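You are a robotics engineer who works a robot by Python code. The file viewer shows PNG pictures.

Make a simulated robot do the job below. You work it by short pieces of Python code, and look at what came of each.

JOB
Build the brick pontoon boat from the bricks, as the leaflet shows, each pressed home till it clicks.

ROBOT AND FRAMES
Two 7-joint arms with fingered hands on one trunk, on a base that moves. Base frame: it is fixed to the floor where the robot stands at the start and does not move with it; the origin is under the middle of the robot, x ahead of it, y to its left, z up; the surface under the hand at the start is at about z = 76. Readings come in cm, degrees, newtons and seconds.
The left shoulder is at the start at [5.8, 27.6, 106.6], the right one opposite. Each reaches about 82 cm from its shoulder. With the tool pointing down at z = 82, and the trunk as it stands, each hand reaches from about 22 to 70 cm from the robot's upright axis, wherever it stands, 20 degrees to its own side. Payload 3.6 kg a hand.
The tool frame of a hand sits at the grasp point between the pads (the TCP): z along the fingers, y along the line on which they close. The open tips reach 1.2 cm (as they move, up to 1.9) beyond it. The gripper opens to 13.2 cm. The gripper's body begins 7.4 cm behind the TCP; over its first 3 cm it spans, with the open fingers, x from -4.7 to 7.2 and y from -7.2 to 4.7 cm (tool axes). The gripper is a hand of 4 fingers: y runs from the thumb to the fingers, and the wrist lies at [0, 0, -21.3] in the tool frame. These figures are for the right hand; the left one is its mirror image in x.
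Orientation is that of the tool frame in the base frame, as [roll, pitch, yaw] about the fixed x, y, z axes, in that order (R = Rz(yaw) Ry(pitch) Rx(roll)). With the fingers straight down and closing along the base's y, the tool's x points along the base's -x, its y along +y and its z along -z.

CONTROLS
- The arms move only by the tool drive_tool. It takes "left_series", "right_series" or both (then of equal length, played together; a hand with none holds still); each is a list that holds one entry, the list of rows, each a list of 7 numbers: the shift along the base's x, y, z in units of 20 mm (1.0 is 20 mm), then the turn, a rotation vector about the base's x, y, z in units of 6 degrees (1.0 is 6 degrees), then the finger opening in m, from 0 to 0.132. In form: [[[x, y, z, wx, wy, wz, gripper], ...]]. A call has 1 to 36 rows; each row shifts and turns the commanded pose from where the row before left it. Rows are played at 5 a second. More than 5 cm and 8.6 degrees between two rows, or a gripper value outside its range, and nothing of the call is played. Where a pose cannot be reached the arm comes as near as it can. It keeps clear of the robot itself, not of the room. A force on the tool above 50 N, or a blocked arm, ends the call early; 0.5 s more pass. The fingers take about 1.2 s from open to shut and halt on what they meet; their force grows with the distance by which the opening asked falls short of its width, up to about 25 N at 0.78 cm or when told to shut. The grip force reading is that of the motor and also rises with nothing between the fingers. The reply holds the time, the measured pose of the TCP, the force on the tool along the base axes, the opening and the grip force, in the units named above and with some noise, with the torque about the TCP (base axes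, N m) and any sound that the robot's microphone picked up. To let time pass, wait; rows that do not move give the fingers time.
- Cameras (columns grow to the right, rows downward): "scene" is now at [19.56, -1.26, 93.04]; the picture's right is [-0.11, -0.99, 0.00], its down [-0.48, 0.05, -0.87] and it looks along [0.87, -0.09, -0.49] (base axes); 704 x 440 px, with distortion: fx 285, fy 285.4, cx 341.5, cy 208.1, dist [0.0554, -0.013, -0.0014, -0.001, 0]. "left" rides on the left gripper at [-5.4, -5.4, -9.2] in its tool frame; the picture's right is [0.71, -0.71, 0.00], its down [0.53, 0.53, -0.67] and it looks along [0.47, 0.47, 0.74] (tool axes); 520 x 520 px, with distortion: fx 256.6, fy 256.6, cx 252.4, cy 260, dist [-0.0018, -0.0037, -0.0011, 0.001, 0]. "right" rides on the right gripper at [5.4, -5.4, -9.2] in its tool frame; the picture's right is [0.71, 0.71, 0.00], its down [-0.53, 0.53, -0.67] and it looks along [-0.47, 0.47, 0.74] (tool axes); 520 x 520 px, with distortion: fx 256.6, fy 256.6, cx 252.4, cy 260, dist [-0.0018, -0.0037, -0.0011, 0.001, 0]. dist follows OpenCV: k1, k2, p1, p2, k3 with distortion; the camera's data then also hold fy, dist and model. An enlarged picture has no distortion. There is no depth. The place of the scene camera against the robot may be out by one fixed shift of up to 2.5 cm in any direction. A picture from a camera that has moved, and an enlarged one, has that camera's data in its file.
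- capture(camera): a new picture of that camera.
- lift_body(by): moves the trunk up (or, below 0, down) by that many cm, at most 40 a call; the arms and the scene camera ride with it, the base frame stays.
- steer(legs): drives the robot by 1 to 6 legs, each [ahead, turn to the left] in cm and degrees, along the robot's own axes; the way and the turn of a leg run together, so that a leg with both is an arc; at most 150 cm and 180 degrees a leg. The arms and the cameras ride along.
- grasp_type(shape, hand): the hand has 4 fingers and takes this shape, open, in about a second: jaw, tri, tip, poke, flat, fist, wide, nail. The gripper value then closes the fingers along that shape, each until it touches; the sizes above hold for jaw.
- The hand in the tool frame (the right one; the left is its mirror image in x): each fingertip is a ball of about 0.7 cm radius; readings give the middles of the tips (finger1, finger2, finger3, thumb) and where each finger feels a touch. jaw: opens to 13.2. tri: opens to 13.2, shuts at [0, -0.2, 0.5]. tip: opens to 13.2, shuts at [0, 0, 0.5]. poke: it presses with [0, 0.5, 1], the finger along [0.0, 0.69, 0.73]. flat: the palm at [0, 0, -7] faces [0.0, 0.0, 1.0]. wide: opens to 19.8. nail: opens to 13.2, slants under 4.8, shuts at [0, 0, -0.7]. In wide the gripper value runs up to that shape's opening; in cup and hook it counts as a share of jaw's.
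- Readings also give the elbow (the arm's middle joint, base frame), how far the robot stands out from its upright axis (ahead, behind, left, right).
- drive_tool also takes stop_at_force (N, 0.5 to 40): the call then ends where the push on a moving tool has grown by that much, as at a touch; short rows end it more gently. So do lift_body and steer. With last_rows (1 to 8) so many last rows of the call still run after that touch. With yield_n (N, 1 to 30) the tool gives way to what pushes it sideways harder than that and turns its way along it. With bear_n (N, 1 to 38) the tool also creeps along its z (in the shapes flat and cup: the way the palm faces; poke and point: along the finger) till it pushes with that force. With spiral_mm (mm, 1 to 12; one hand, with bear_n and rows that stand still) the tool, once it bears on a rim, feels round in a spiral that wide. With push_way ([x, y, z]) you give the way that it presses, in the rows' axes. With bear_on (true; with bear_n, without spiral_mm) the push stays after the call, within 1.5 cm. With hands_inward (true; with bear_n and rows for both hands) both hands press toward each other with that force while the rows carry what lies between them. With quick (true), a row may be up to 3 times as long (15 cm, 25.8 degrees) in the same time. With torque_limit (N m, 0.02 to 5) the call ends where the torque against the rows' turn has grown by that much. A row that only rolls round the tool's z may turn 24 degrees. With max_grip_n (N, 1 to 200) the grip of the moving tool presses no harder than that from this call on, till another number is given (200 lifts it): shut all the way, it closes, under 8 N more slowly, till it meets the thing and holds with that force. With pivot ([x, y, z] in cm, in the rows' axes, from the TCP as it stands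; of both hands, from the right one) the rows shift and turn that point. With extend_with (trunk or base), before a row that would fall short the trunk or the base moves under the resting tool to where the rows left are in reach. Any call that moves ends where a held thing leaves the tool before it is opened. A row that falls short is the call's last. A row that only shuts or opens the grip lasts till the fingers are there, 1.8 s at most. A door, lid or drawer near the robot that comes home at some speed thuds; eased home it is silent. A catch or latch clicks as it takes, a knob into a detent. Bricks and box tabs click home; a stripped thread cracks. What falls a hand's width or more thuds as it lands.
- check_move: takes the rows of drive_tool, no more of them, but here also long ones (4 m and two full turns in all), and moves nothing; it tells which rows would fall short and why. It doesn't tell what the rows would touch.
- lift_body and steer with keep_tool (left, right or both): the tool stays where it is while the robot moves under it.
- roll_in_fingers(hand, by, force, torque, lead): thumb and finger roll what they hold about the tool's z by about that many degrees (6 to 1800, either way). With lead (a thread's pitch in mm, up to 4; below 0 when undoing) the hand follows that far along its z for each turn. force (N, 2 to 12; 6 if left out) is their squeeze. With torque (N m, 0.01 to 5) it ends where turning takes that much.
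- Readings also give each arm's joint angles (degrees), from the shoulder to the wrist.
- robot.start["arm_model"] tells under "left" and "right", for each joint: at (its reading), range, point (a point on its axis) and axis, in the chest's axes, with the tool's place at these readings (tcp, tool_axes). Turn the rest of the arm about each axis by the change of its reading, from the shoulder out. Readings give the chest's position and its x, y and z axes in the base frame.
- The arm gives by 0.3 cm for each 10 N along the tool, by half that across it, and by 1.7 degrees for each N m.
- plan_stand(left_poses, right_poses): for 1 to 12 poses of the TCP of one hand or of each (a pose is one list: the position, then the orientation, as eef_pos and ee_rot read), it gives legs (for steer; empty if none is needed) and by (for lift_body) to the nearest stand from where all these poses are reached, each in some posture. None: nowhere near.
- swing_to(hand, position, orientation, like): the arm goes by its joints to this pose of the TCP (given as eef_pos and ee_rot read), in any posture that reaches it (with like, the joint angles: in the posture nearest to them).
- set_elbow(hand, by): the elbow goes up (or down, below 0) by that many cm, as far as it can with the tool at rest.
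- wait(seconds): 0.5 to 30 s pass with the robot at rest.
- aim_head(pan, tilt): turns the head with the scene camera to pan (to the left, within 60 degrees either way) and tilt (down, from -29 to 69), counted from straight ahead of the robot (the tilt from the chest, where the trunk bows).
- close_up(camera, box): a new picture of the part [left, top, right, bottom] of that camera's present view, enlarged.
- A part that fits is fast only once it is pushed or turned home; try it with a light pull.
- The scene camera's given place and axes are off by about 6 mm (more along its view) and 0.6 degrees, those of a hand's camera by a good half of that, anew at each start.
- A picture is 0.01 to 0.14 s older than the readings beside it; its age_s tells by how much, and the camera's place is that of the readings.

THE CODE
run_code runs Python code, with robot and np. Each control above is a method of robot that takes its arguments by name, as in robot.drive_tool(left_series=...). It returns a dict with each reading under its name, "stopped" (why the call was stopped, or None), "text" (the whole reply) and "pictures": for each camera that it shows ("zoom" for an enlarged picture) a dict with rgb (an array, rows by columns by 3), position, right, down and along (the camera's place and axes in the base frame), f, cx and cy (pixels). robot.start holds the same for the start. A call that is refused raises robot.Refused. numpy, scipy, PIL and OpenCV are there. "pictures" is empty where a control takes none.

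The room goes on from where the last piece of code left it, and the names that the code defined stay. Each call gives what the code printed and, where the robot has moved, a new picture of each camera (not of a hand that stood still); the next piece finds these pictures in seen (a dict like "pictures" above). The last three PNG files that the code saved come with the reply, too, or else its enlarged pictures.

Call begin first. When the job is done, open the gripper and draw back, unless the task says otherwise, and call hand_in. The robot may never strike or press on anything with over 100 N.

Request:
begin()

```text
The code runs in /workdir/runs/start0.
time_s: 0.0
left_eef_pos: [51.72, 15.19, 96.19]
left_ee_rot: [-179.9, -0.1, 179.8]
left_contact_force: [-1.3, -0.5, -0.8]
left_moment: [-0.02, 0.01, 0.03]
left_grip_width: 13.19
left_finger_force: 0.1
left_shape: jaw
left_fingertips: [[-7.35, -0.02, 0.47], [0.04, 7.3, 0.52], [7.28, 0.0, 0.45], [-0.03, -7.25, 0.52]]
left_joint angles: [92.9, 43.7, -60.5, 83.4, -85.4, 103.9, -29.9]
left_elbow: [35.12, 38.0, 110.52]
right_eef_pos: [42.23, -28.11, 108.79]
right_ee_rot: [180.0, -0.1, 180.0]
right_contact_force: [-0.5, 0.3, 0.5]
right_moment: [0.02, 0.0, -0.03]
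right_grip_width: 13.21
right_finger_force: 0.0
right_shape: jaw
right_fingertips: [[7.2, 0.0, 0.51], [-0.04, 7.21, 0.53], [-7.15, 0.0, 0.54], [0.02, -7.28, 0.49]]
right_joint angles: [99.2, 70.4, -53.0, 99.8, -66.6, 115.2, 149.3]
right_elbow: [26.76, -48.81, 116.95]
trunk travel left (down, up): [-32.5, 35.1]
robot x, y, heading: [0.24, 0.05, 0.0]
stands out: [59.7, 25.0, 45.0, 55.7]
chest position: [1.76, 0.01, 104.87]
chest axes: [[0.9969, 0.0, -0.0789], [0.0, 1.0, 0.0], [0.0789, 0.0, 0.9969]]
head pan, tilt: [-6.2, 29.1]
at 0 s; pictures: scene, right, left
```

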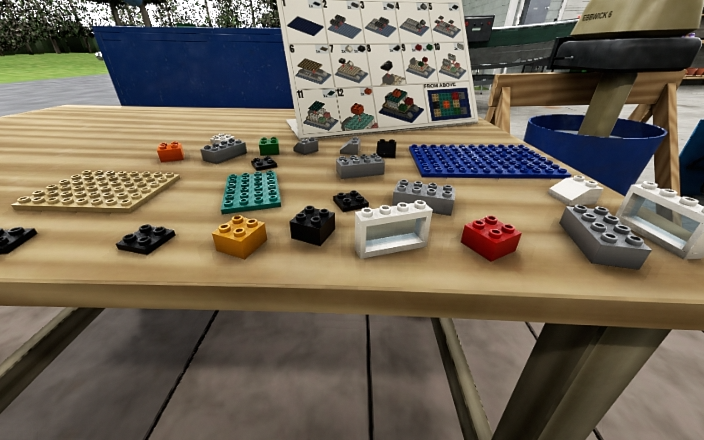

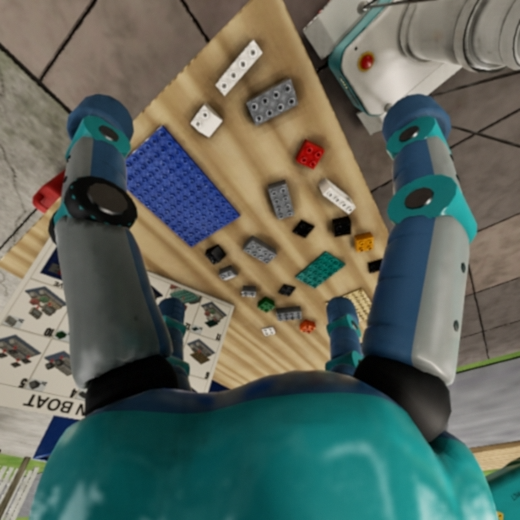

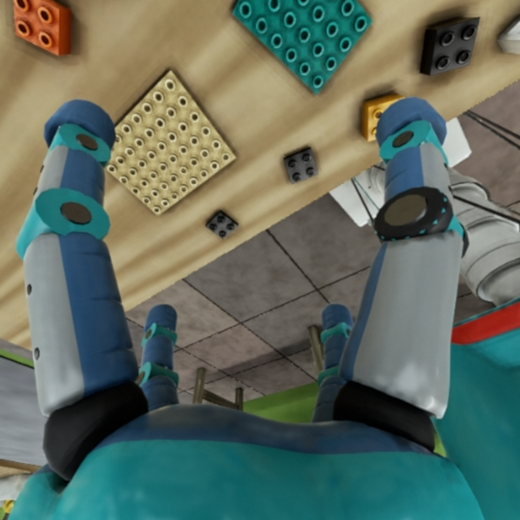

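```python
import json
print(robot.start.keys())
print(robot.start['arm_model'])
r=robot.aim_head(pan=-10, tilt=8)
print(r['text'])
for k,p in r['pictures'].items():
    print(k,{a:b for a,b in p.items() if a!='rgb'})
```

```text
dict_keys(['stopped', 'text', 'time_s', 'left_eef_pos', 'left_ee_rot', 'left_contact_force', 'left_moment', 'left_grip_width', 'left_finger_force', 'left_shape', 'left_fingertips', 'left_joint angles', 'left_elbow', 'right_eef_pos', 'right_ee_rot', 'right_contact_force', 'right_moment', 'right_grip_width', 'right_finger_force', 'right_shape', 'right_fingertips', 'right_joint angles', 'right_elbow', 'trunk travel left (down, up)', 'robot x, y, heading', 'stands out', 'chest position', 'chest axes', 'head pan, tilt', 'pictures', 'arm_model'])
{'left': {'at': [92.92, 43.69, -60.48, 83.37, -85.36, 103.93, -29.87], 'range': [[-66.0, 170.0], [-23.0, 147.0], [-147.0, 147.0], [2.0, 144.0], [-164.0, 164.0], [-115.0, 115.0], [-172.0, 172.0]], 'point': [[1.88, 21.46, 0.14], [3.89, 27.64, 2.16], [12.25, 31.5, 3.82], [32.82, 37.91, 8.42], [39.56, 31.65, 11.41], [48.63, 15.17, 16.85], [49.06, 15.17, 11.37]], 'axis': [[0.0003, -0.9553, -0.2955], [-0.052, -0.2951, 0.954], [-0.8935, -0.4129, -0.1764], [0.265, -0.1677, -0.9496], [-0.4632, 0.8416, -0.2779], [0.8644, 0.4982, 0.068], [-0.0784, 0.0, 0.9969]], 'slides': [False, False, False, False, False, False, False], 'tcp': [50.3, 15.17, -4.37], 'tool_axes': [[-0.9969, -0.0003, -0.0784], [-0.0003, 1.0, 0.0], [0.0784, 0.0, -0.9969]]}, 'right': {'at': [99.22, 70.45, -53.01, 99.76, -66.63, 115.22, 149.28], 'range': [[-66.0, 170.0], [-23.0, 147.0], [-147.0, 147.0], [2.0, 144.0], [-164.0, 164.0], [-115.0, 115.0], [-172.0, 172.0]], 'point': [[1.88, -21.46, 0.14], [3.86, -27.57, 2.37], [9.38, -34.47, 5.45], [23.83, -48.64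, 14.17], [29.73, -43.27, 19.63], [38.09, -28.03, 28.66], [38.53, -28.03, 23.18]], 'axis': [[-0.0003, -0.9553, 0.2955], [0.1612, -0.2917, -0.9428], [0.5901, -0.7373, 0.329], [-0.6047, -0.1336, 0.7852], [0.4271, 0.7777, 0.4613], [-0.857, 0.5109, -0.0679], [0.0791, 0.0, -0.9969]], 'slides': [False, False, False, False, False, False, False], 'tcp': [39.78, -28.03, 7.44], 'tool_axes': [[-0.9969, 0.0, -0.0791], [0.0, 1.0, 0.0], [0.0791, 0.0, -0.9969]]}}
time_s: 1.2
left_eef_pos: [51.71, 15.21, 96.18]
left_ee_rot: [-179.9, -0.1, 179.8]
left_contact_force: [0.6, 0.8, 0.7]
left_moment: [0.04, 0.03, -0.02]
left_grip_width: 13.19
left_finger_force: 0.0
left_shape: jaw
left_fingertips: [[-7.35, -0.02, 0.47], [0.04, 7.3, 0.52], [7.28, 0.0, 0.45], [-0.03, -7.25, 0.52]]
left_joint angles: [92.9, 43.7, -60.5, 83.3, -85.3, 104.0, -29.9]
left_elbow: [35.12, 38.0, 110.52]
right_eef_pos: [42.23, -28.1, 108.74]
right_ee_rot: [180.0, -0.1, 180.0]
right_contact_force: [0.0, 0.2, 0.4]
right_moment: [0.03, -0.01, 0.01]
right_grip_width: 13.21
right_finger_force: 0.1
right_shape: jaw
right_fingertips: [[7.2, 0.0, 0.51], [-0.04, 7.21, 0.53], [-7.15, 0.0, 0.54], [0.02, -7.28, 0.49]]
right_joint angles: [99.2, 70.4, -53.0, 99.8, -66.6, 115.2, 149.3]
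right_elbow: [26.76, -48.81, 116.95]
trunk travel left (down, up): [-32.5, 35.1]
robot x, y, heading: [0.24, 0.05, 0.0]
stands out: [59.7, 25.0, 45.0, 55.7]
chest position: [1.76, 0.01, 104.87]
chest axes: [[0.9969, 0.0, -0.0789], [0.0, 1.0, 0.0], [0.0789, 0.0, 0.9969]]
head pan, tilt: [-10.1, 8.0]
at 1 s; pictures: scene
```

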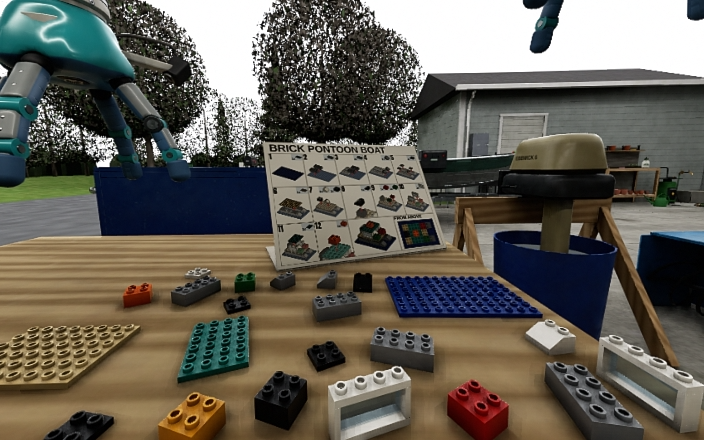

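```python
from PIL import Image
import cv2, os
def save(im,name):
    Image.fromarray(np.asarray(im).astype(np.uint8)).save(name)
r=robot.close_up(camera='scene',box=[255,135,455,275])
print(r.keys())
z=r['pictures']['zoom']; print({a:b for a,b in z.items() if a!='rgb'}, z['rgb'].shape)
r=robot.close_up(camera='scene',box=[262,148,352,208])
r=robot.close_up(camera='scene',box=[342,148,432,208])
```

```text
dict_keys(['stopped', 'text', '3.17 times; it has an f, cx and cy of its own', 'pictures'])
{'position': array([19.98, -2.15, 97.51]), 'right': array([-1.749e-01, -9.846e-01,  2.000e-04]), 'down': array([-0.1387,  0.0245, -0.99  ]), 'along': array([ 0.9748, -0.1732, -0.1409]), 'f': 903.4, 'cx': 309.7, 'cy': 230.1, 'age_s': 0.042} (442, 704, 3)
at 1 s; pictures: 004_zoom.png, 005_zoom.png, 006_zoom.png
```

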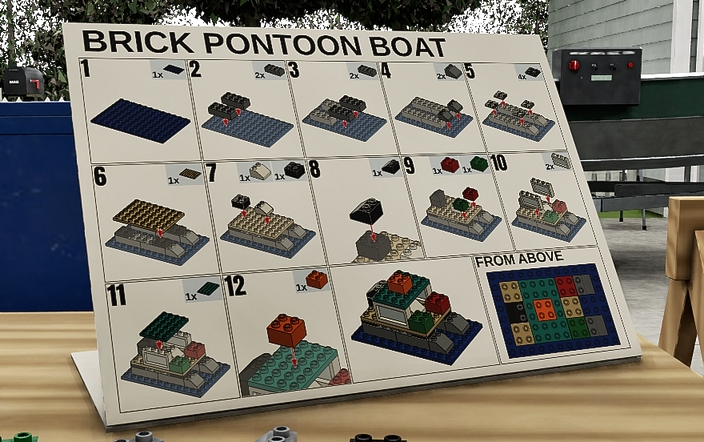

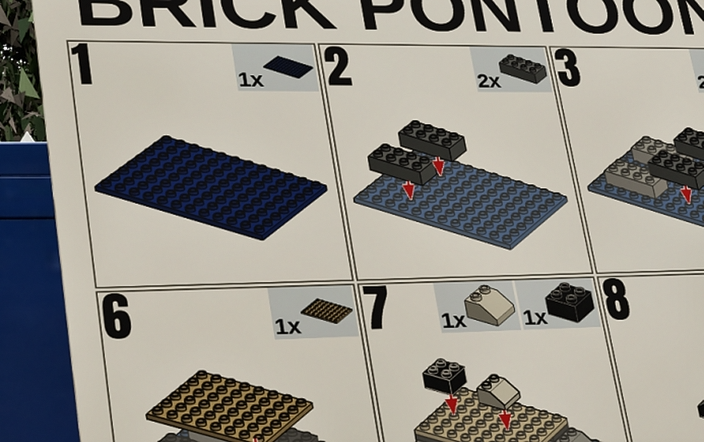

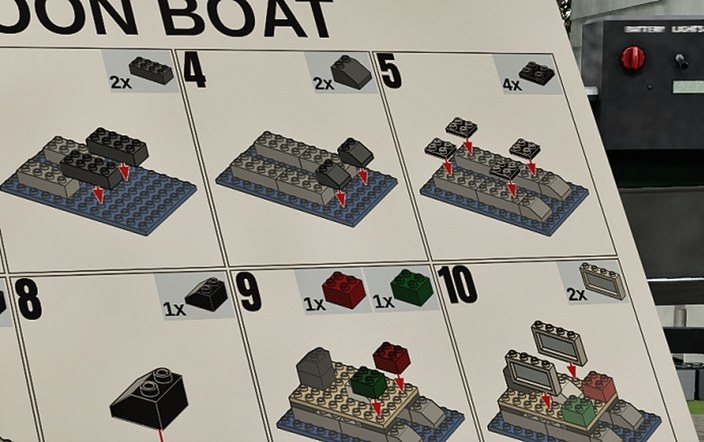

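```python
r=robot.close_up(camera='scene',box=[268,183,368,246])
r=robot.close_up(camera='scene',box=[268,208,368,270])
r=robot.close_up(camera='scene',box=[345,198,448,262])
```

```text
at 1 s; pictures: 007_zoom.png, 008_zoom.png, 009_zoom.png
```

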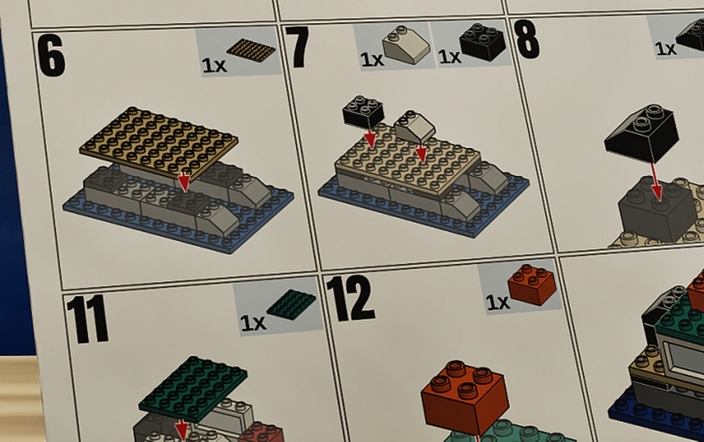

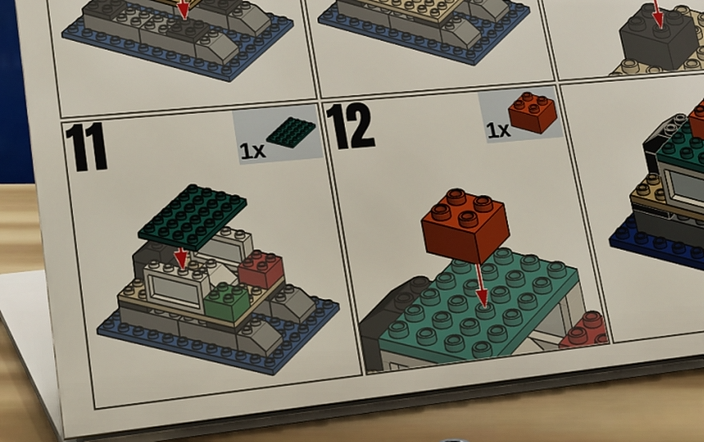

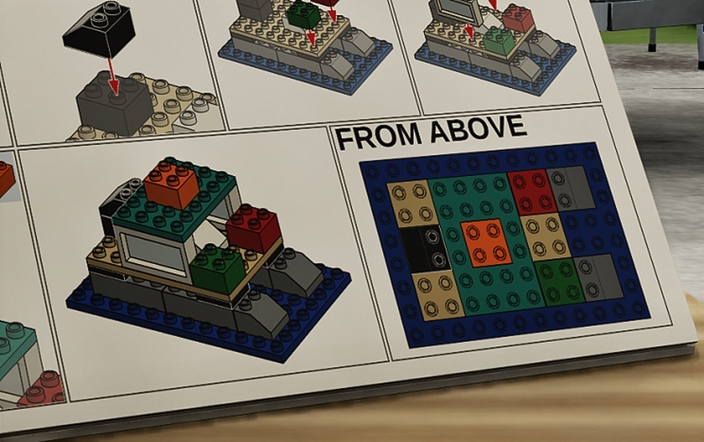

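```python
def zoom(cam,box):
    r=robot.close_up(camera=cam,box=[int(b) for b in box]); return r['pictures']['zoom']
z=zoom('scene',[390,212,446,252])
z=zoom('scene',[385,152,425,187])
z=zoom('scene',[345,215,400,255])
```

```text
at 1 s; pictures: 010_zoom.png, 011_zoom.png, 012_zoom.png
```

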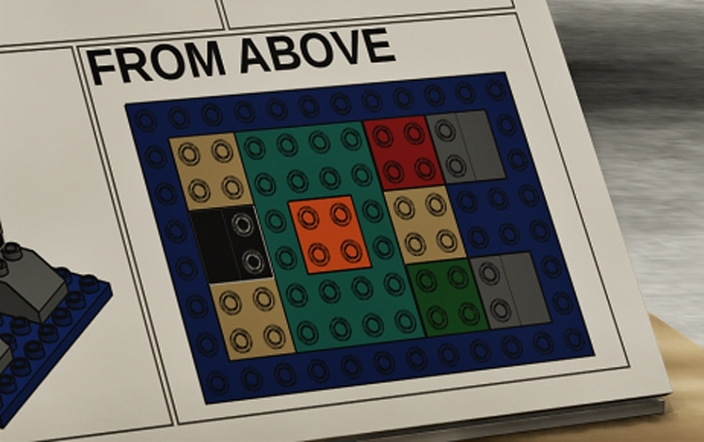

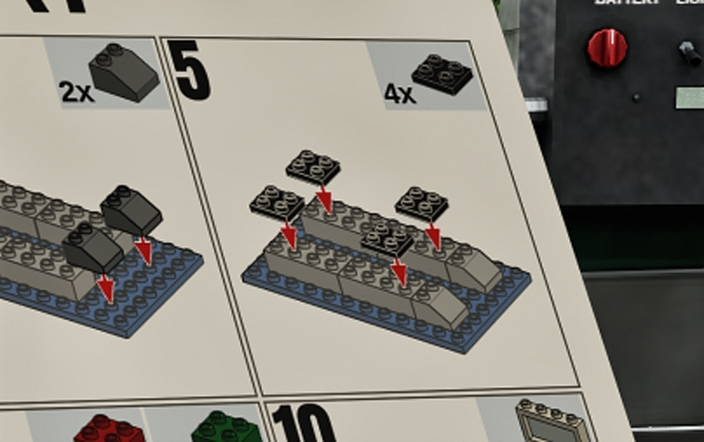

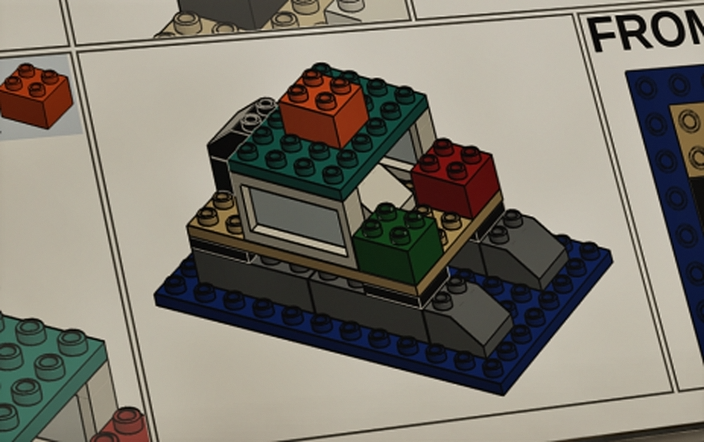

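```python
z=zoom('scene',[308,184,350,221])
z=zoom('scene',[366,182,404,215])
z=zoom('scene',[395,180,433,213])
```

```text
at 1 s; pictures: 013_zoom.png, 014_zoom.png, 015_zoom.png
```

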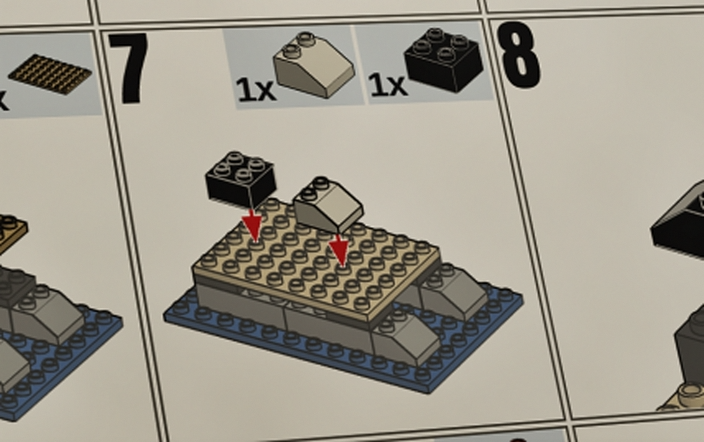

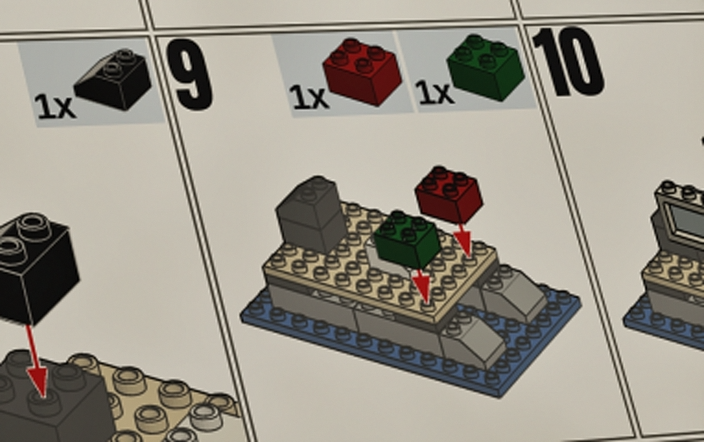

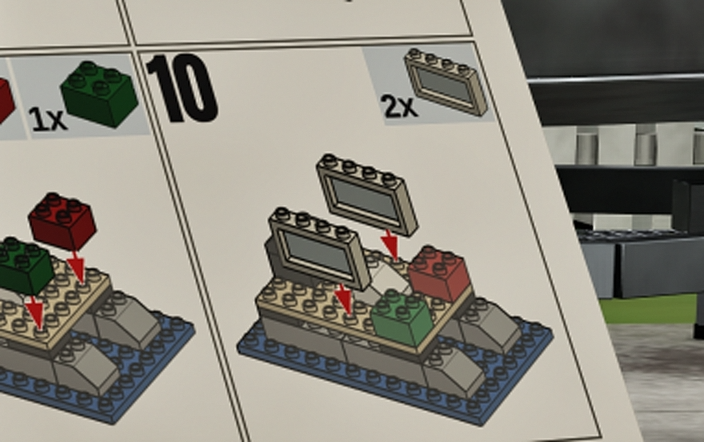

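```python
r=robot.lift_body(by=15)
print(r['text'])
r=robot.aim_head(pan=-5, tilt=42)
print(r['pictures']['scene']['position'])
```

```text
time_s: 3.6
left_eef_pos: [51.66, 15.16, 111.22]
left_ee_rot: [-179.9, -0.2, 179.8]
left_contact_force: [0.1, 0.4, -0.3]
left_moment: [0.0, -0.02, -0.02]
left_grip_width: 13.19
left_finger_force: 0.1
left_shape: jaw
left_fingertips: [[-7.35, -0.02, 0.47], [0.04, 7.3, 0.52], [7.28, 0.0, 0.45], [-0.03, -7.25, 0.52]]
left_joint angles: [91.3, 41.6, -63.3, 78.9, -84.7, 102.4, -33.0]
left_elbow: [33.93, 37.22, 126.33]
right_eef_pos: [42.11, -27.97, 123.79]
right_ee_rot: [180.0, -0.2, 180.0]
right_contact_force: [-0.7, 0.2, -1.5]
right_moment: [0.01, 0.0, 0.02]
right_grip_width: 13.21
right_finger_force: 0.1
right_shape: jaw
right_fingertips: [[7.2, 0.0, 0.51], [-0.04, 7.21, 0.53], [-7.15, 0.0, 0.54], [0.02, -7.28, 0.49]]
right_joint angles: [95.9, 67.7, -53.9, 96.4, -68.5, 115.3, 147.1]
right_elbow: [25.72, -48.22, 131.92]
trunk travel left (down, up): [-47.5, 20.1]
robot x, y, heading: [0.24, 0.05, 0.0]
stands out: [59.8, 25.0, 44.1, 55.1]
chest position: [0.49, -0.06, 119.69]
chest axes: [[0.9999, 0.0, -0.0163], [0.0, 1.0, 0.0], [0.0163, 0.0, 0.9999]]
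head pan, tilt: [-10.1, 8.0]
Traceback (most recent call last):
  File "code6", line 4, in <module>
    print(r['pictures']['scene']['position'])
          ~~~~~~~~~~~~~^^^^^^^^^
KeyError: 'scene'
at 5 s; pictures: scene, right, left
```

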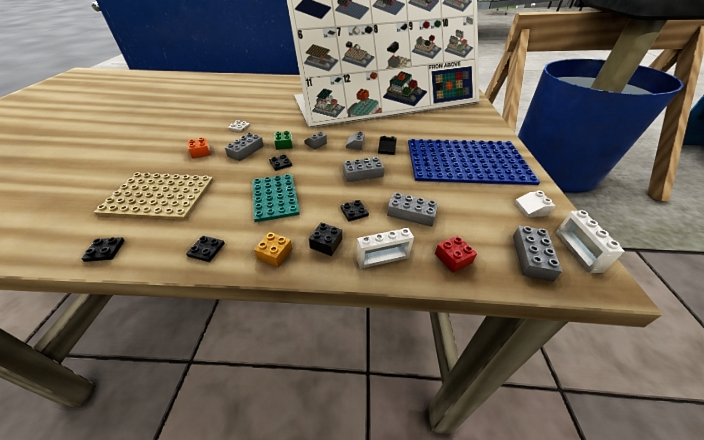

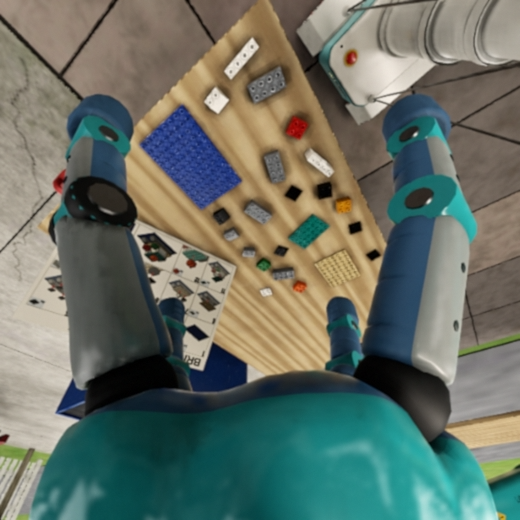

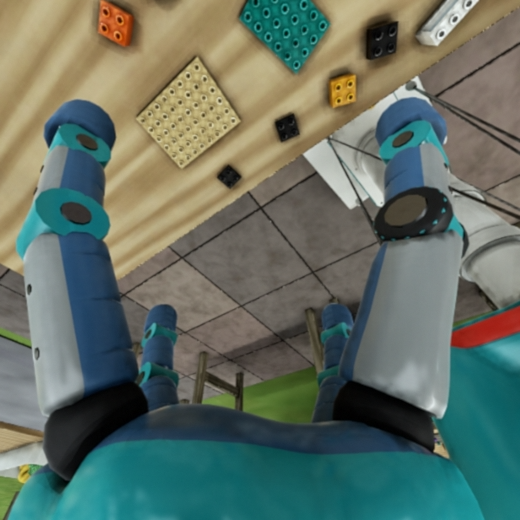

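```python
from scipy.spatial.transform import Rotation as Rot
from scipy.optimize import least_squares
from PIL import ImageDraw
for k,p in seen.items(): print(k,{a:b for a,b in p.items() if a!='rgb'})
def camK(p):
    K=np.array([[p['f'],0,p['cx']],[0,p.get('fy',p['f']),p['cy']],[0,0,1.]])
    d=np.array(p.get('dist',[0,0,0,0,0]),float)
    R=np.array([p['right'],p['down'],p['along']],float)
    u,s,vt=np.linalg.svd(R); R=u@vt
    return K,d,R,np.array(p['position'],float)
def proj(p,X):
    K,d,R,c=camK(p); X=np.asarray(X,float); sh=X.shape[:-1]
    Y=(X.reshape(-1,3)-c)@R.T
    x=Y[:,0]/Y[:,2]; y=Y[:,1]/Y[:,2]; r2=x*x+y*y
    k=1+d[0]*r2+d[1]*r2**2+d[4]*r2**3
    xd=x*k+2*d[2]*x*y+d[3]*(r2+2*x*x); yd=y*k+d[2]*(r2+2*y*y)+2*d[3]*x*y
    uv=np.stack([K[0,0]*xd+K[0,2],K[1,1]*yd+K[1,2]],-1)
    uv[(Y[:,2]<=0)|(r2>3.5)]=-1e4
    return uv.reshape(sh+(2,))
def rays(p,uv):
    K,d,R,c=camK(p); uv=np.asarray(uv,float).reshape(-1,1,2)
    n=cv2.undistortPointsIter(uv,K,d,None,None,(cv2.TERM_CRITERIA_COUNT|cv2.TERM_CRITERIA_EPS,50,1e-9)).reshape(-1,2)
    v=np.c_[n,np.ones(len(n))]@R
    return c,v/np.linalg.norm(v,axis=1)[:,None]
def unproj(p,uv,z):
    c,v=rays(p,uv); t=(z-c[2])/v[:,2]
    return c+v*t[:,None]
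def ortho(p,xr,yr,z,s=10,grid=5):
    # picture: up = +x, left = +y ; s px per cm
    xs=np.arange(xr[1],xr[0],-1/s); ys=np.arange(yr[1],yr[0],-1/s)
    X=np.stack(list(np.meshgrid(xs,ys,indexing='ij'))+[np.full((len(xs),len(ys)),z)],-1)
    uv=proj(p,X).astype(np.float32)
    im=cv2.remap(p['rgb'],uv[...,0],uv[...,1],cv2.INTER_CUBIC)
    if grid:
        im=im.copy()
        for x in np.arange(np.ceil(xr[0]/grid)*grid,xr[1],grid):
            r=int(round((xr[1]-x)*s)); cv2.line(im,(0,r),(8,r),(255,0,255),1); cv2.putText(im,'%g'%x,(10,r+4),0,0.35,(255,0,255),1)
            for y in np.arange(np.ceil(yr[0]/grid)*grid,yr[1],grid):
                cc=int(round((yr[1]-y)*s)); cv2.circle(im,(cc,r),1,(255,0,255),-1)
        for y in np.arange(np.ceil(yr[0]/grid)*grid,yr[1],grid):
            cc=int(round((yr[1]-y)*s)); cv2.line(im,(cc,0),(cc,8),(255,0,255),1); cv2.putText(im,'%g'%y,(cc-8,20),0,0.35,(255,0,255),1)
    return im
S0=dict(seen)
save(ortho(seen['scene'],(25,95),(-50,45),76.5),'o1.png')
save(ortho(seen['right'],(25,95),(-50,45),76.5),'o2.png')
```

```text
scene {'position': array([ 18.27,  -0.94, 105.81]), 'right': array([-8.830e-02, -9.961e-01,  1.000e-04]), 'down': array([-0.6677,  0.0591, -0.7421]), 'along': array([ 0.7392, -0.0656, -0.6703]), 'f': 285.0, 'cx': 341.5, 'cy': 208.1, 'fy': 285.4, 'dist': array([ 0.0554, -0.013 , -0.0014, -0.001 ,  0.    ]), 'model': 'radial', 'age_s': 0.045}
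right {'position': array([ 36.56, -33.46, 132.92]), 'right': array([-7.075e-01,  7.067e-01, -3.000e-04]), 'down': array([0.5263, 0.5272, 0.6671]), 'along': array([ 0.4716,  0.4718, -0.745 ]), 'f': 256.6, 'cx': 252.4, 'cy': 260.0, 'fy': 256.6, 'dist': array([-0.0018, -0.0037, -0.0011,  0.001 ,  0.    ]), 'model': 'radial', 'age_s': 0.037}
left {'position': array([ 57.  ,   9.75, 120.37]), 'right': array([-0.7086, -0.7056,  0.0025]), 'down': array([-0.5231,  0.5277,  0.6692]), 'along': array([-0.4736,  0.4729, -0.743 ]), 'f': 256.6, 'cx': 252.4, 'cy': 260.0, 'fy': 256.6, 'dist': array([-0.0018, -0.0037, -0.0011,  0.001 ,  0.    ]), 'model': 'radial', 'age_s': 0.036}
at 5 s; pictures: o1.png, o2.png
```

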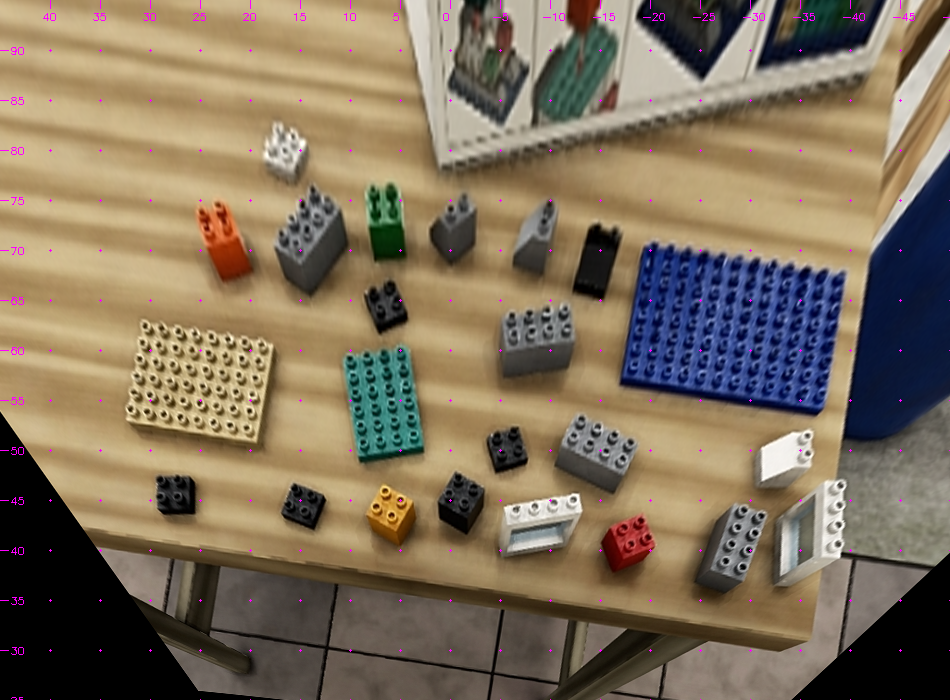

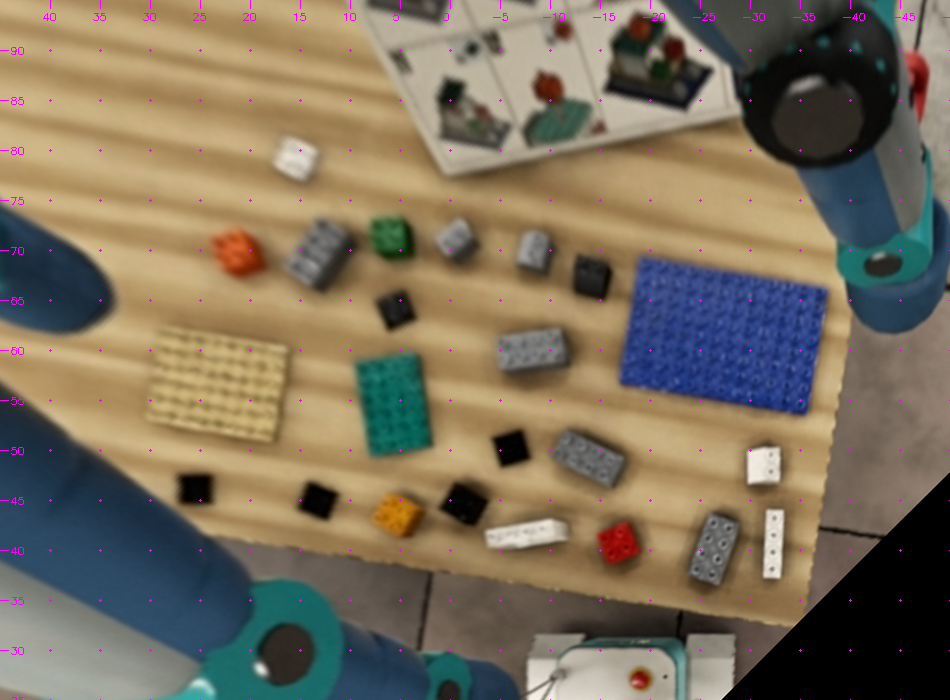

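```python
ST={}
def upd(r):
    ST.update({k:v for k,v in r.items() if k not in('pictures',)}); ST['last']=r
    return r
def extra(r):
    keys=('time_s','left_','right_','trunk travel','robot x','stands out','chest ','head pan')
    known=('eef_pos','ee_rot','contact_force','moment','grip_width','finger_force','shape','fingertips','joint angles','elbow')
    out=[]
    for l in r['text'].split('\n'):
        k=l.split(':')[0]
        if k.startswith(('left_','right_')) and k.split('_',1)[1] in known: continue
        if k.startswith(('time_s','trunk travel','robot x','stands out','chest ','head pan')): continue
        out.append(l)
    return ' | '.join(out)
def show(r,h='right',tips=False):
    print(h[0].upper(),r[h+'_eef_pos'],r[h+'_ee_rot'],'F',r[h+'_contact_force'],'M',r[h+'_moment'],'w',r[h+'_grip_width'],'gf',r[h+'_finger_force'],'stop',r['stopped'],extra(r))
    if tips: print('   tips',r[h+'_fingertips'],'q',r[h+'_joint angles'])
def grip(h,w,n=1,**kw):
    return upd(robot.drive_tool(**{h+'_series':[[[0,0,0,0,0,0,w]]*n]},**kw))
for sh in ['tri','tip','nail','jaw']:
    r=upd(robot.grasp_type(shape=sh,hand='right')); print(sh,r['right_fingertips'])
    for w in [0.10,0.064,0.048,0.032,0.016,0]:
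        r=grip('right',w); print('  ',w,r['right_grip_width'],r['right_fingertips'])
    if sh!='jaw':
        r=grip('right',0.035); save(robot.capture(camera='right')['pictures']['right']['rgb'],'sh_%s.png'%sh)
print(r.keys(), r['pictures'].keys())
```

```text
tri [[7.2, 0.0, 0.51], [-0.04, 7.21, 0.53], [-7.15, 0.0, 0.54], [0.02, -7.28, 0.49]]
   0.1 9.61 [[5.68, -0.07, 0.49], [-0.02, 5.72, 0.51], [-5.7, -0.01, 0.48], [0.08, -5.65, 0.47]]
   0.064 6.29 [[3.76, 0.06, 0.6], [0.0, 3.78, 0.51], [-3.87, 0.0, 0.58], [0.03, -3.92, 0.49]]
   0.048 4.77 [[2.77, 0.0, 0.33], [0.01, 2.88, 0.38], [-2.81, -0.03, 0.35], [0.02, -2.81, 0.39]]
   0.032 3.15 [[2.08, -0.02, 0.48], [-0.02, 2.06, 0.48], [-2.06, -0.02, 0.54], [0.08, -2.19, 0.47]]
   0.016 1.6 [[1.42, -0.02, 0.42], [0.05, 1.42, 0.53], [-1.39, 0.03, 0.49], [-0.01, -1.44, 0.5]]
   0 0.0 [[0.63, -0.03, 0.58], [-0.04, 0.5, 0.63], [-0.66, -0.02, 0.62], [-0.02, -0.47, 0.38]]
tip [[8.92, 0.01, -0.36], [0.01, 7.19, 0.53], [-8.94, 0.1, -0.42], [-0.01, -7.08, 0.54]]
   0.1 9.65 [[9.13, -0.07, -0.59], [0.01, 5.68, 0.52], [-9.25, 0.04, -0.59], [0.0, -5.68, 0.48]]
   0.064 6.41 [[9.51, -0.07, -0.74], [-0.01, 3.84, 0.43], [-9.45, -0.04, -0.67], [0.0, -3.91, 0.47]]
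   0.048 4.81 [[9.15, 0.03, -0.52], [0.01, 3.07, 0.51], [-9.09, 0.07, -0.48], [0.08, -3.03, 0.52]]
   0.032 3.14 [[9.37, 0.02, -0.65], [-0.1, 1.93, 0.37], [-9.42, 0.01, -0.58], [0.03, -2.17, 0.36]]
   0.016 1.67 [[9.34, 0.02, -0.7], [0.0, 0.73, 0.21], [-9.38, 0.02, -0.63], [0.09, -1.07, 0.36]]
   0 0.0 [[9.52, -0.01, -0.86], [0.04, 0.41, 0.5], [-9.53, 0.02, -0.76], [-0.05, -0.41, 0.41]]
nail [[9.61, -0.01, -0.98], [0.01, 7.12, 0.63], [-9.62, 0.0, -0.99], [0.05, -7.21, 0.61]]
   0.1 9.89 [[9.21, 0.01, -0.55], [0.05, 5.62, 0.62], [-9.19, -0.01, -0.59], [0.01, -5.77, 0.57]]
   0.064 6.22 [[9.26, 0.01, -0.55], [0.0, 2.62, -0.13], [-9.1, 0.02, -0.46], [-0.01, -2.99, 0.07]]
   0.048 4.78 [[9.53, -0.02, -0.84], [-0.01, 2.86, -0.73], [-9.59, -0.01, -1.03], [0.04, -3.19, -0.63]]
   0.032 3.08 [[9.45, -0.03, -0.72], [-0.06, 2.17, -0.63], [-9.59, -0.01, -1.03], [0.03, -2.23, -0.61]]
   0.016 1.54 [[9.52, 0.02, -0.79], [0.07, 1.26, -0.79], [-9.61, -0.07, -0.92], [0.05, -1.42, -0.7]]
   0 0.0 [[9.43, -0.14, -0.75], [0.06, 0.47, -0.7], [-9.25, -0.03, -0.67], [0.01, -0.4, -0.78]]
jaw [[7.31, 0.0, 0.42], [0.0, 7.06, 0.5], [-7.29, -0.04, 0.54], [0.02, -7.1, 0.56]]
   0.1 9.68 [[5.53, -0.02, 0.53], [0.05, 5.55, 0.5], [-5.52, 0.02, 0.51], [-0.02, -5.59, 0.48]]
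   0.064 5.82 [[3.34, -0.01, 0.54], [0.05, 3.44, 0.5], [-3.35, -0.03, 0.48], [0.04, -3.63, 0.52]]
   0.048 4.38 [[2.71, 0.01, 0.42], [0.02, 2.66, 0.57], [-2.63, -0.04, 0.52], [0.01, -2.82, 0.56]]
   0.032 3.22 [[2.03, -0.02, 0.47], [0.0, 2.09, 0.32], [-2.09, -0.03, 0.33], [-0.01, -2.14, 0.49]]
   0.016 1.69 [[1.35, -0.08, 0.39], [0.03, 1.31, 0.56], [-1.38, 0.0, 0.36], [-0.02, -1.46, 0.52]]
   0 0.0 [[0.64, 0.0, 0.59], [0.01, 0.5, 0.67], [-0.53, 0.04, 0.46], [-0.06, -0.54, 0.47]]
dict_keys(['stopped', 'text', 'time_s', 'left_eef_pos', 'left_ee_rot', 'left_contact_force', 'left_mean force', 'left_moment', 'left_grip_width', 'left_finger_force', 'left_shape', 'left_fingertips', 'left_joint angles', 'left_elbow', 'right_eef_pos', 'right_ee_rot', 'right_contact_force', 'right_mean force', 'right_moment', 'right_grip_width', 'right_finger_force', 'right_shape', 'right_fingertips', 'right_joint angles', 'right_elbow', "right joints allow a turn about the tool's z of", 'trunk travel left (down, up)', 'robot x, y, heading', 'stands out', 'chest position', 'chest axes', 'head pan, tilt', 'pictures']) dict_keys([])
at 47 s; pictures: scene, right, sh_tri.png, sh_tip.png, sh_nail.png
```

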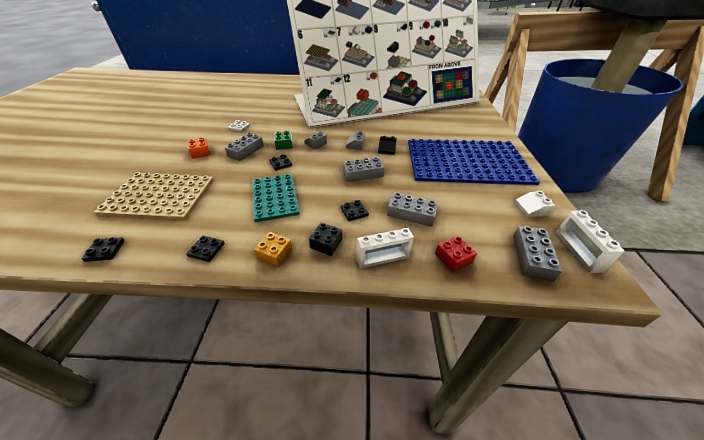

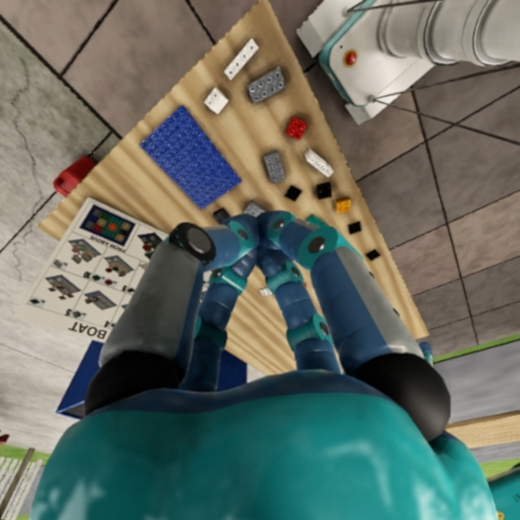

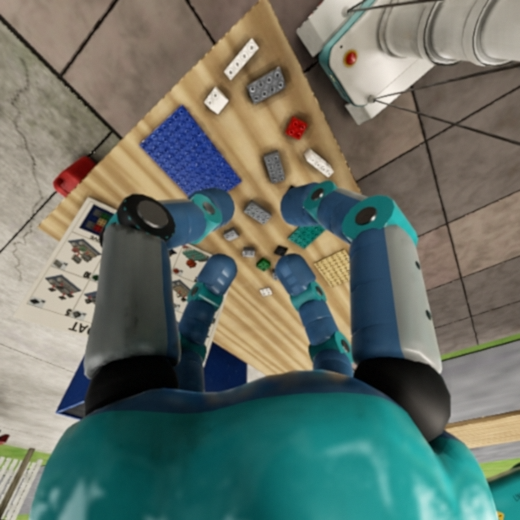

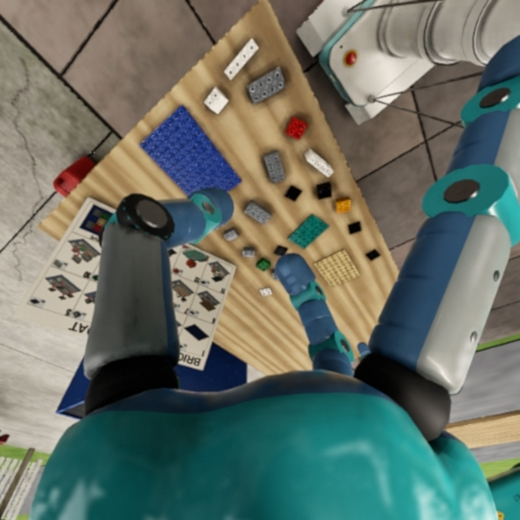

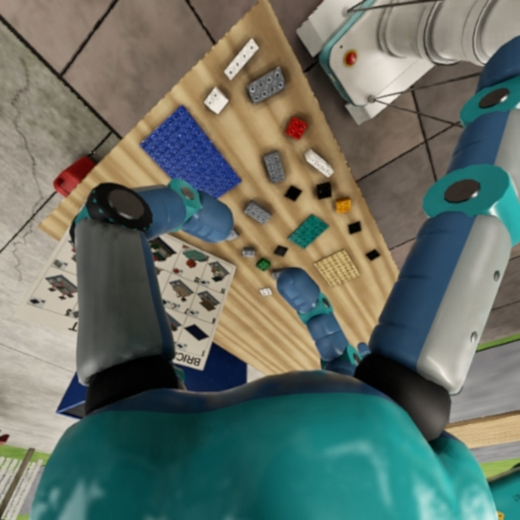

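```python
print(r['text'])
r=grip('right',0.132)
p=S0['scene']
print(unproj(p,[[440,428],[85,398]],0))
r=upd(robot.aim_head(pan=0,tilt=69))
p=robot.capture(camera='scene')['pictures']['scene']
save(ortho(p,(-10,110),(-80,80),0,s=5,grid=10),'o1.png')
```

```text
time_s: 47.3
left_eef_pos: [51.7, 15.14, 111.25]
left_ee_rot: [-179.9, -0.1, 179.8]
left_contact_force: [-0.4, 1.0, -0.4]
left_mean force: [0.1, -0.04, 0.02]
left_moment: [0.01, 0.02, -0.01]
left_grip_width: 13.19
left_finger_force: 0.1
left_shape: jaw
left_fingertips: [[-7.35, -0.02, 0.47], [0.04, 7.3, 0.52], [7.28, 0.0, 0.45], [-0.03, -7.25, 0.52]]
left_joint angles: [91.3, 41.7, -63.3, 78.9, -84.7, 102.4, -32.9]
left_elbow: [33.93, 37.22, 126.33]
right_eef_pos: [42.11, -28.04, 123.94]
right_ee_rot: [180.0, -0.1, 180.0]
right_contact_force: [0.0, -1.3, 0.5]
right_mean force: [-0.14, 0.01, -0.01]
right_moment: [-0.04, -0.01, -0.02]
right_grip_width: 0.0
right_finger_force: 25.3
right_shape: jaw
right_fingertips: [[0.64, 0.0, 0.59], [0.01, 0.5, 0.67], [-0.53, 0.04, 0.46], [-0.06, -0.54, 0.47]]
right_joint angles: [96.1, 67.8, -53.8, 96.4, -68.2, 115.5, 147.2]
right_elbow: [25.9, -48.22, 131.99]
right joints allow a turn about the tool's z of: [30.0, -320.0]
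trunk travel left (down, up): [-47.5, 20.1]
robot x, y, heading: [0.24, 0.05, 0.0]
stands out: [59.7, 25.0, 44.1, 55.1]
chest position: [0.45, -0.05, 119.7]
chest axes: [[0.9999, 0.0, -0.016], [0.0, 1.0, 0.0], [0.016, 0.0, 0.9999]]
head pan, tilt: [-5.1, 42.0]
[[ 36.27643739 -31.69546911   0.        ]
 [ 54.30495037  75.66137449   0.        ]]
at 50 s; pictures: scene, right, o1.png
```

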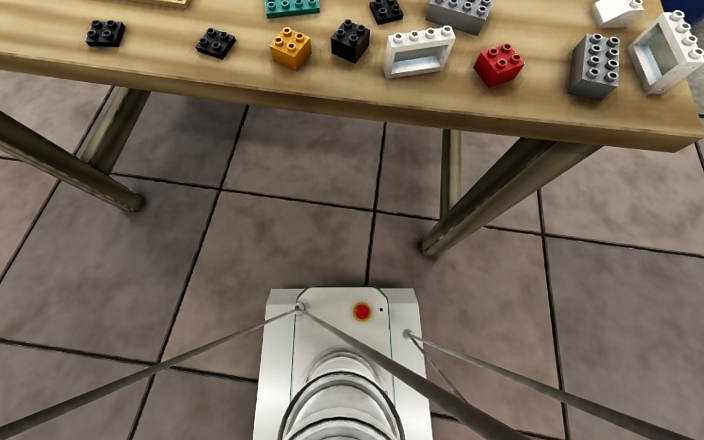

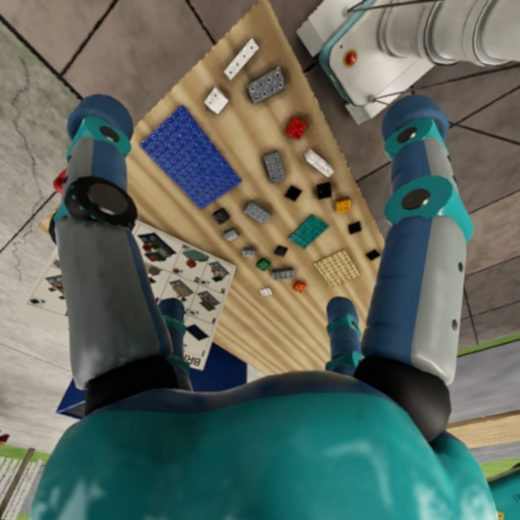

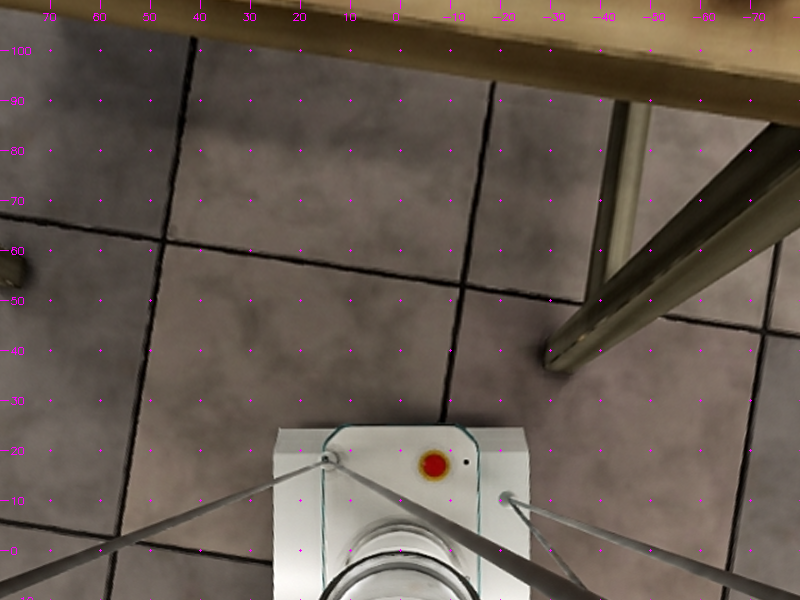

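```python
def Rof(r,h='right'): return Rot.from_euler('xyz',r[h+'_ee_rot'],degrees=True).as_matrix()
def Pof(r,h='right'): return np.array(r[h+'_eef_pos'],float)
R0=np.diag([-1.,1,-1])
def Rz(a): return Rot.from_euler('z',a,degrees=True).as_matrix()
def Rdown(a): return Rz(a)@R0     # a = yaw from the start orientation, CCW
def yaw_of(R): # 0..360 style yaw relative to R0
    M=R@R0.T; a=np.degrees(np.arctan2(M[1,0]-M[0,1],M[0,0]+M[1,1])); return a
GW={'right':0.132,'left':0.132}
def rows_between(P0,Ra,P1,Rb,w,step=3.0,astep=7.0,dyaw=None):
    d=np.array(P1,float)-P0
    if dyaw is None:
        rv=Rot.from_matrix(Rb@Ra.T).as_rotvec(degrees=True)
        n=int(max(1,np.ceil(np.linalg.norm(d)/step),np.ceil(np.linalg.norm(rv)/astep)))
        return [list(d/n/2)+list(rv/n/6)+[w] for _ in range(n)]
    res=Rot.from_matrix(Rb@(Rz(dyaw)@Ra).T).as_rotvec(degrees=True)
    n=int(max(1,np.ceil(np.linalg.norm(d)/step),np.ceil((abs(dyaw)+np.linalg.norm(res))/astep)))
    rows=[];prev=Ra
    for k in range(1,n+1):
        Rk=Rot.from_rotvec(res*k/n,degrees=True).as_matrix()@Rz(dyaw*k/n)@Ra
        rv=Rot.from_matrix(Rk@prev.T).as_rotvec(degrees=True); prev=Rk
        rows.append(list(d/n/2)+list(rv/6)+[w])
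    return rows
def play(h,rows,**kw):
    rows=[[float(v) for v in row] for row in rows]
    while rows:
        part,rows=rows[:36],rows[36:]
        r=upd(robot.drive_tool(**{h+'_series':[part]},**kw)); GW[h]=part[-1][6]
        if r['stopped']: break
    return r
def grip(h,w,n=1,**kw): return play(h,[[0,0,0,0,0,0,w]]*n,**kw)
def move(P=None,R=None,h='right',w=None,step=3.0,astep=7.0,dyaw=None,**kw):
    P0=Pof(ST,h);Ra=Rof(ST,h)
    if P is None: P=P0
    if R is None: R=Ra
    return play(h,rows_between(P0,Ra,P,R,GW[h] if w is None else w,step,astep,dyaw),**kw)
def rel(d,h='right',w=None,step=3.0,rv=(0,0,0),**kw):
    d=np.array(d,float); rv=np.array(rv,float); n=int(max(1,np.ceil(np.linalg.norm(d)/step-1e-6),np.ceil(np.linalg.norm(rv)/7)))
    return play(h,[list(d/n/2)+list(rv/n/6)+[GW[h] if w is None else w]]*n,**kw)
def cap(c): return robot.capture(camera=c)['pictures'][c]
r=rel([-8,16,0],h='left'); show(r,'left',True)
r=upd(robot.steer(legs=[[12,0]])); print(r['robot x, y, heading'],r['stopped'],extra(r))
r=upd(robot.lift_body(by=-10)); print(r['text'])
```

```text
L [43.6, 31.15, 111.59] [-179.9, -0.1, 179.8] F [0.3, 0.1, 1.2] M [0.04, -0.01, 0.0] w 13.19 gf 0.1 stop None left joints allow a turn about the tool's z of: [130.0, -210.0]
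   tips [[-7.35, -0.02, 0.47], [0.04, 7.3, 0.52], [7.28, 0.0, 0.45], [-0.03, -7.25, 0.52]] q [81.4, 73.3, -59.7, 105.6, -77.6, 99.9, -38.2]
[11.69, 0.02, -0.1] None 
time_s: 55.5
left_eef_pos: [55.68, 31.06, 101.54]
left_ee_rot: [-179.9, -0.1, 179.9]
left_contact_force: [1.1, 0.4, 0.8]
left_moment: [-0.01, 0.02, 0.01]
left_grip_width: 13.19
left_finger_force: 0.0
left_shape: jaw
left_fingertips: [[-7.35, -0.02, 0.47], [0.04, 7.3, 0.52], [7.28, 0.0, 0.45], [-0.03, -7.25, 0.52]]
left_joint angles: [74.5, 70.8, -46.3, 107.0, -80.9, 107.0, -35.8]
left_elbow: [37.31, 51.68, 114.43]
right_eef_pos: [54.11, -28.06, 113.96]
right_ee_rot: [180.0, 0.0, 180.0]
right_contact_force: [0.6, -0.2, -0.8]
right_moment: [0.02, 0.0, 0.02]
right_grip_width: 13.2
right_finger_force: 0.1
right_shape: jaw
right_fingertips: [[7.22, 0.09, 0.59], [-0.02, 7.15, 0.55], [-7.24, 0.05, 0.46], [0.0, -7.37, 0.47]]
right_joint angles: [97.1, 69.2, -52.7, 98.7, -67.6, 115.4, 148.6]
right_elbow: [38.42, -48.28, 122.18]
trunk travel left (down, up): [-37.9, 29.7]
robot x, y, heading: [11.68, 0.02, -0.1]
stands out: [51.7, 26.0, 58.8, 55.5]
chest position: [13.13, -0.07, 110.08]
chest axes: [[0.9988, -0.0001, -0.0487], [0.0001, 1.0, 0.0], [0.0487, 0.0, 0.9988]]
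head pan, tilt: [0.0, 68.7]
at 56 s; pictures: scene, right, left
```

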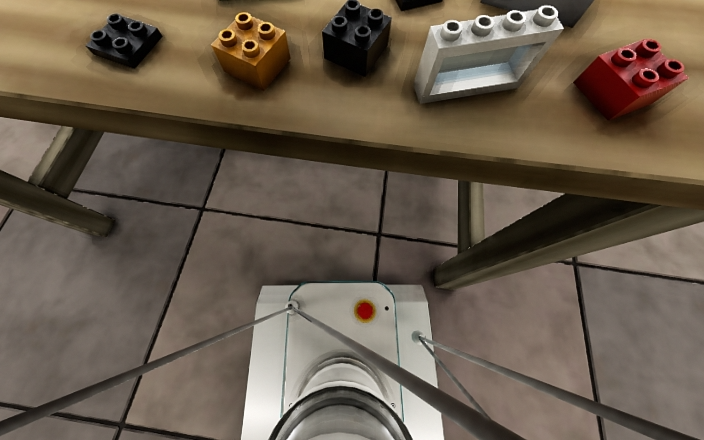

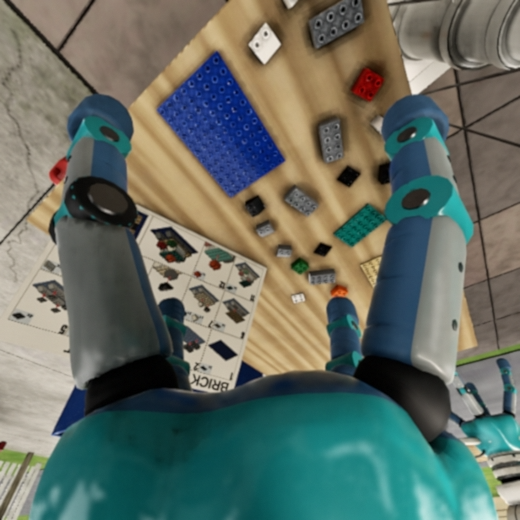

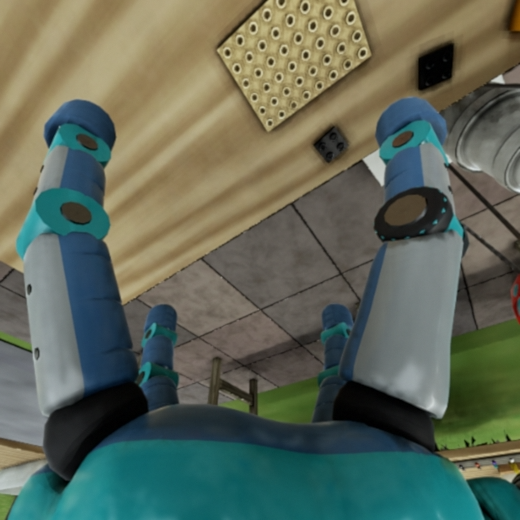

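```python
r=upd(robot.aim_head(pan=-35,tilt=32))
r=move([60,-26,90],Rdown(0)); show(r,tips=True)
z=zoom('right',[130,40,390,300])
print({a:b for a,b in z.items() if a!='rgb'},z['rgb'].shape)
```

```text
R [60.11, -26.18, 90.2] [180.0, -0.1, 180.0] F [0.5, 0.1, -0.6] M [-0.01, -0.02, -0.02] w 13.2 gf 0.2 stop None right joints allow a turn about the tool's z of: [30.0, -310.0]
   tips [[7.22, 0.09, 0.59], [-0.02, 7.15, 0.55], [-7.24, 0.05, 0.46], [0.0, -7.37, 0.47]] q [82.5, 62.5, -76.0, 100.1, -85.8, 83.9, 144.5]
{'position': array([ 54.61, -31.64,  99.36]), 'right': array([-0.7055,  0.7087,  0.0021]), 'down': array([0.5285, 0.524 , 0.6678]), 'along': array([ 0.4722,  0.4723, -0.7443]), 'f': 511.5, 'cx': 245.4, 'cy': 439.9, 'age_s': 0.053} (520, 520, 3)
at 60 s; pictures: scene, right, 064_zoom.png
```

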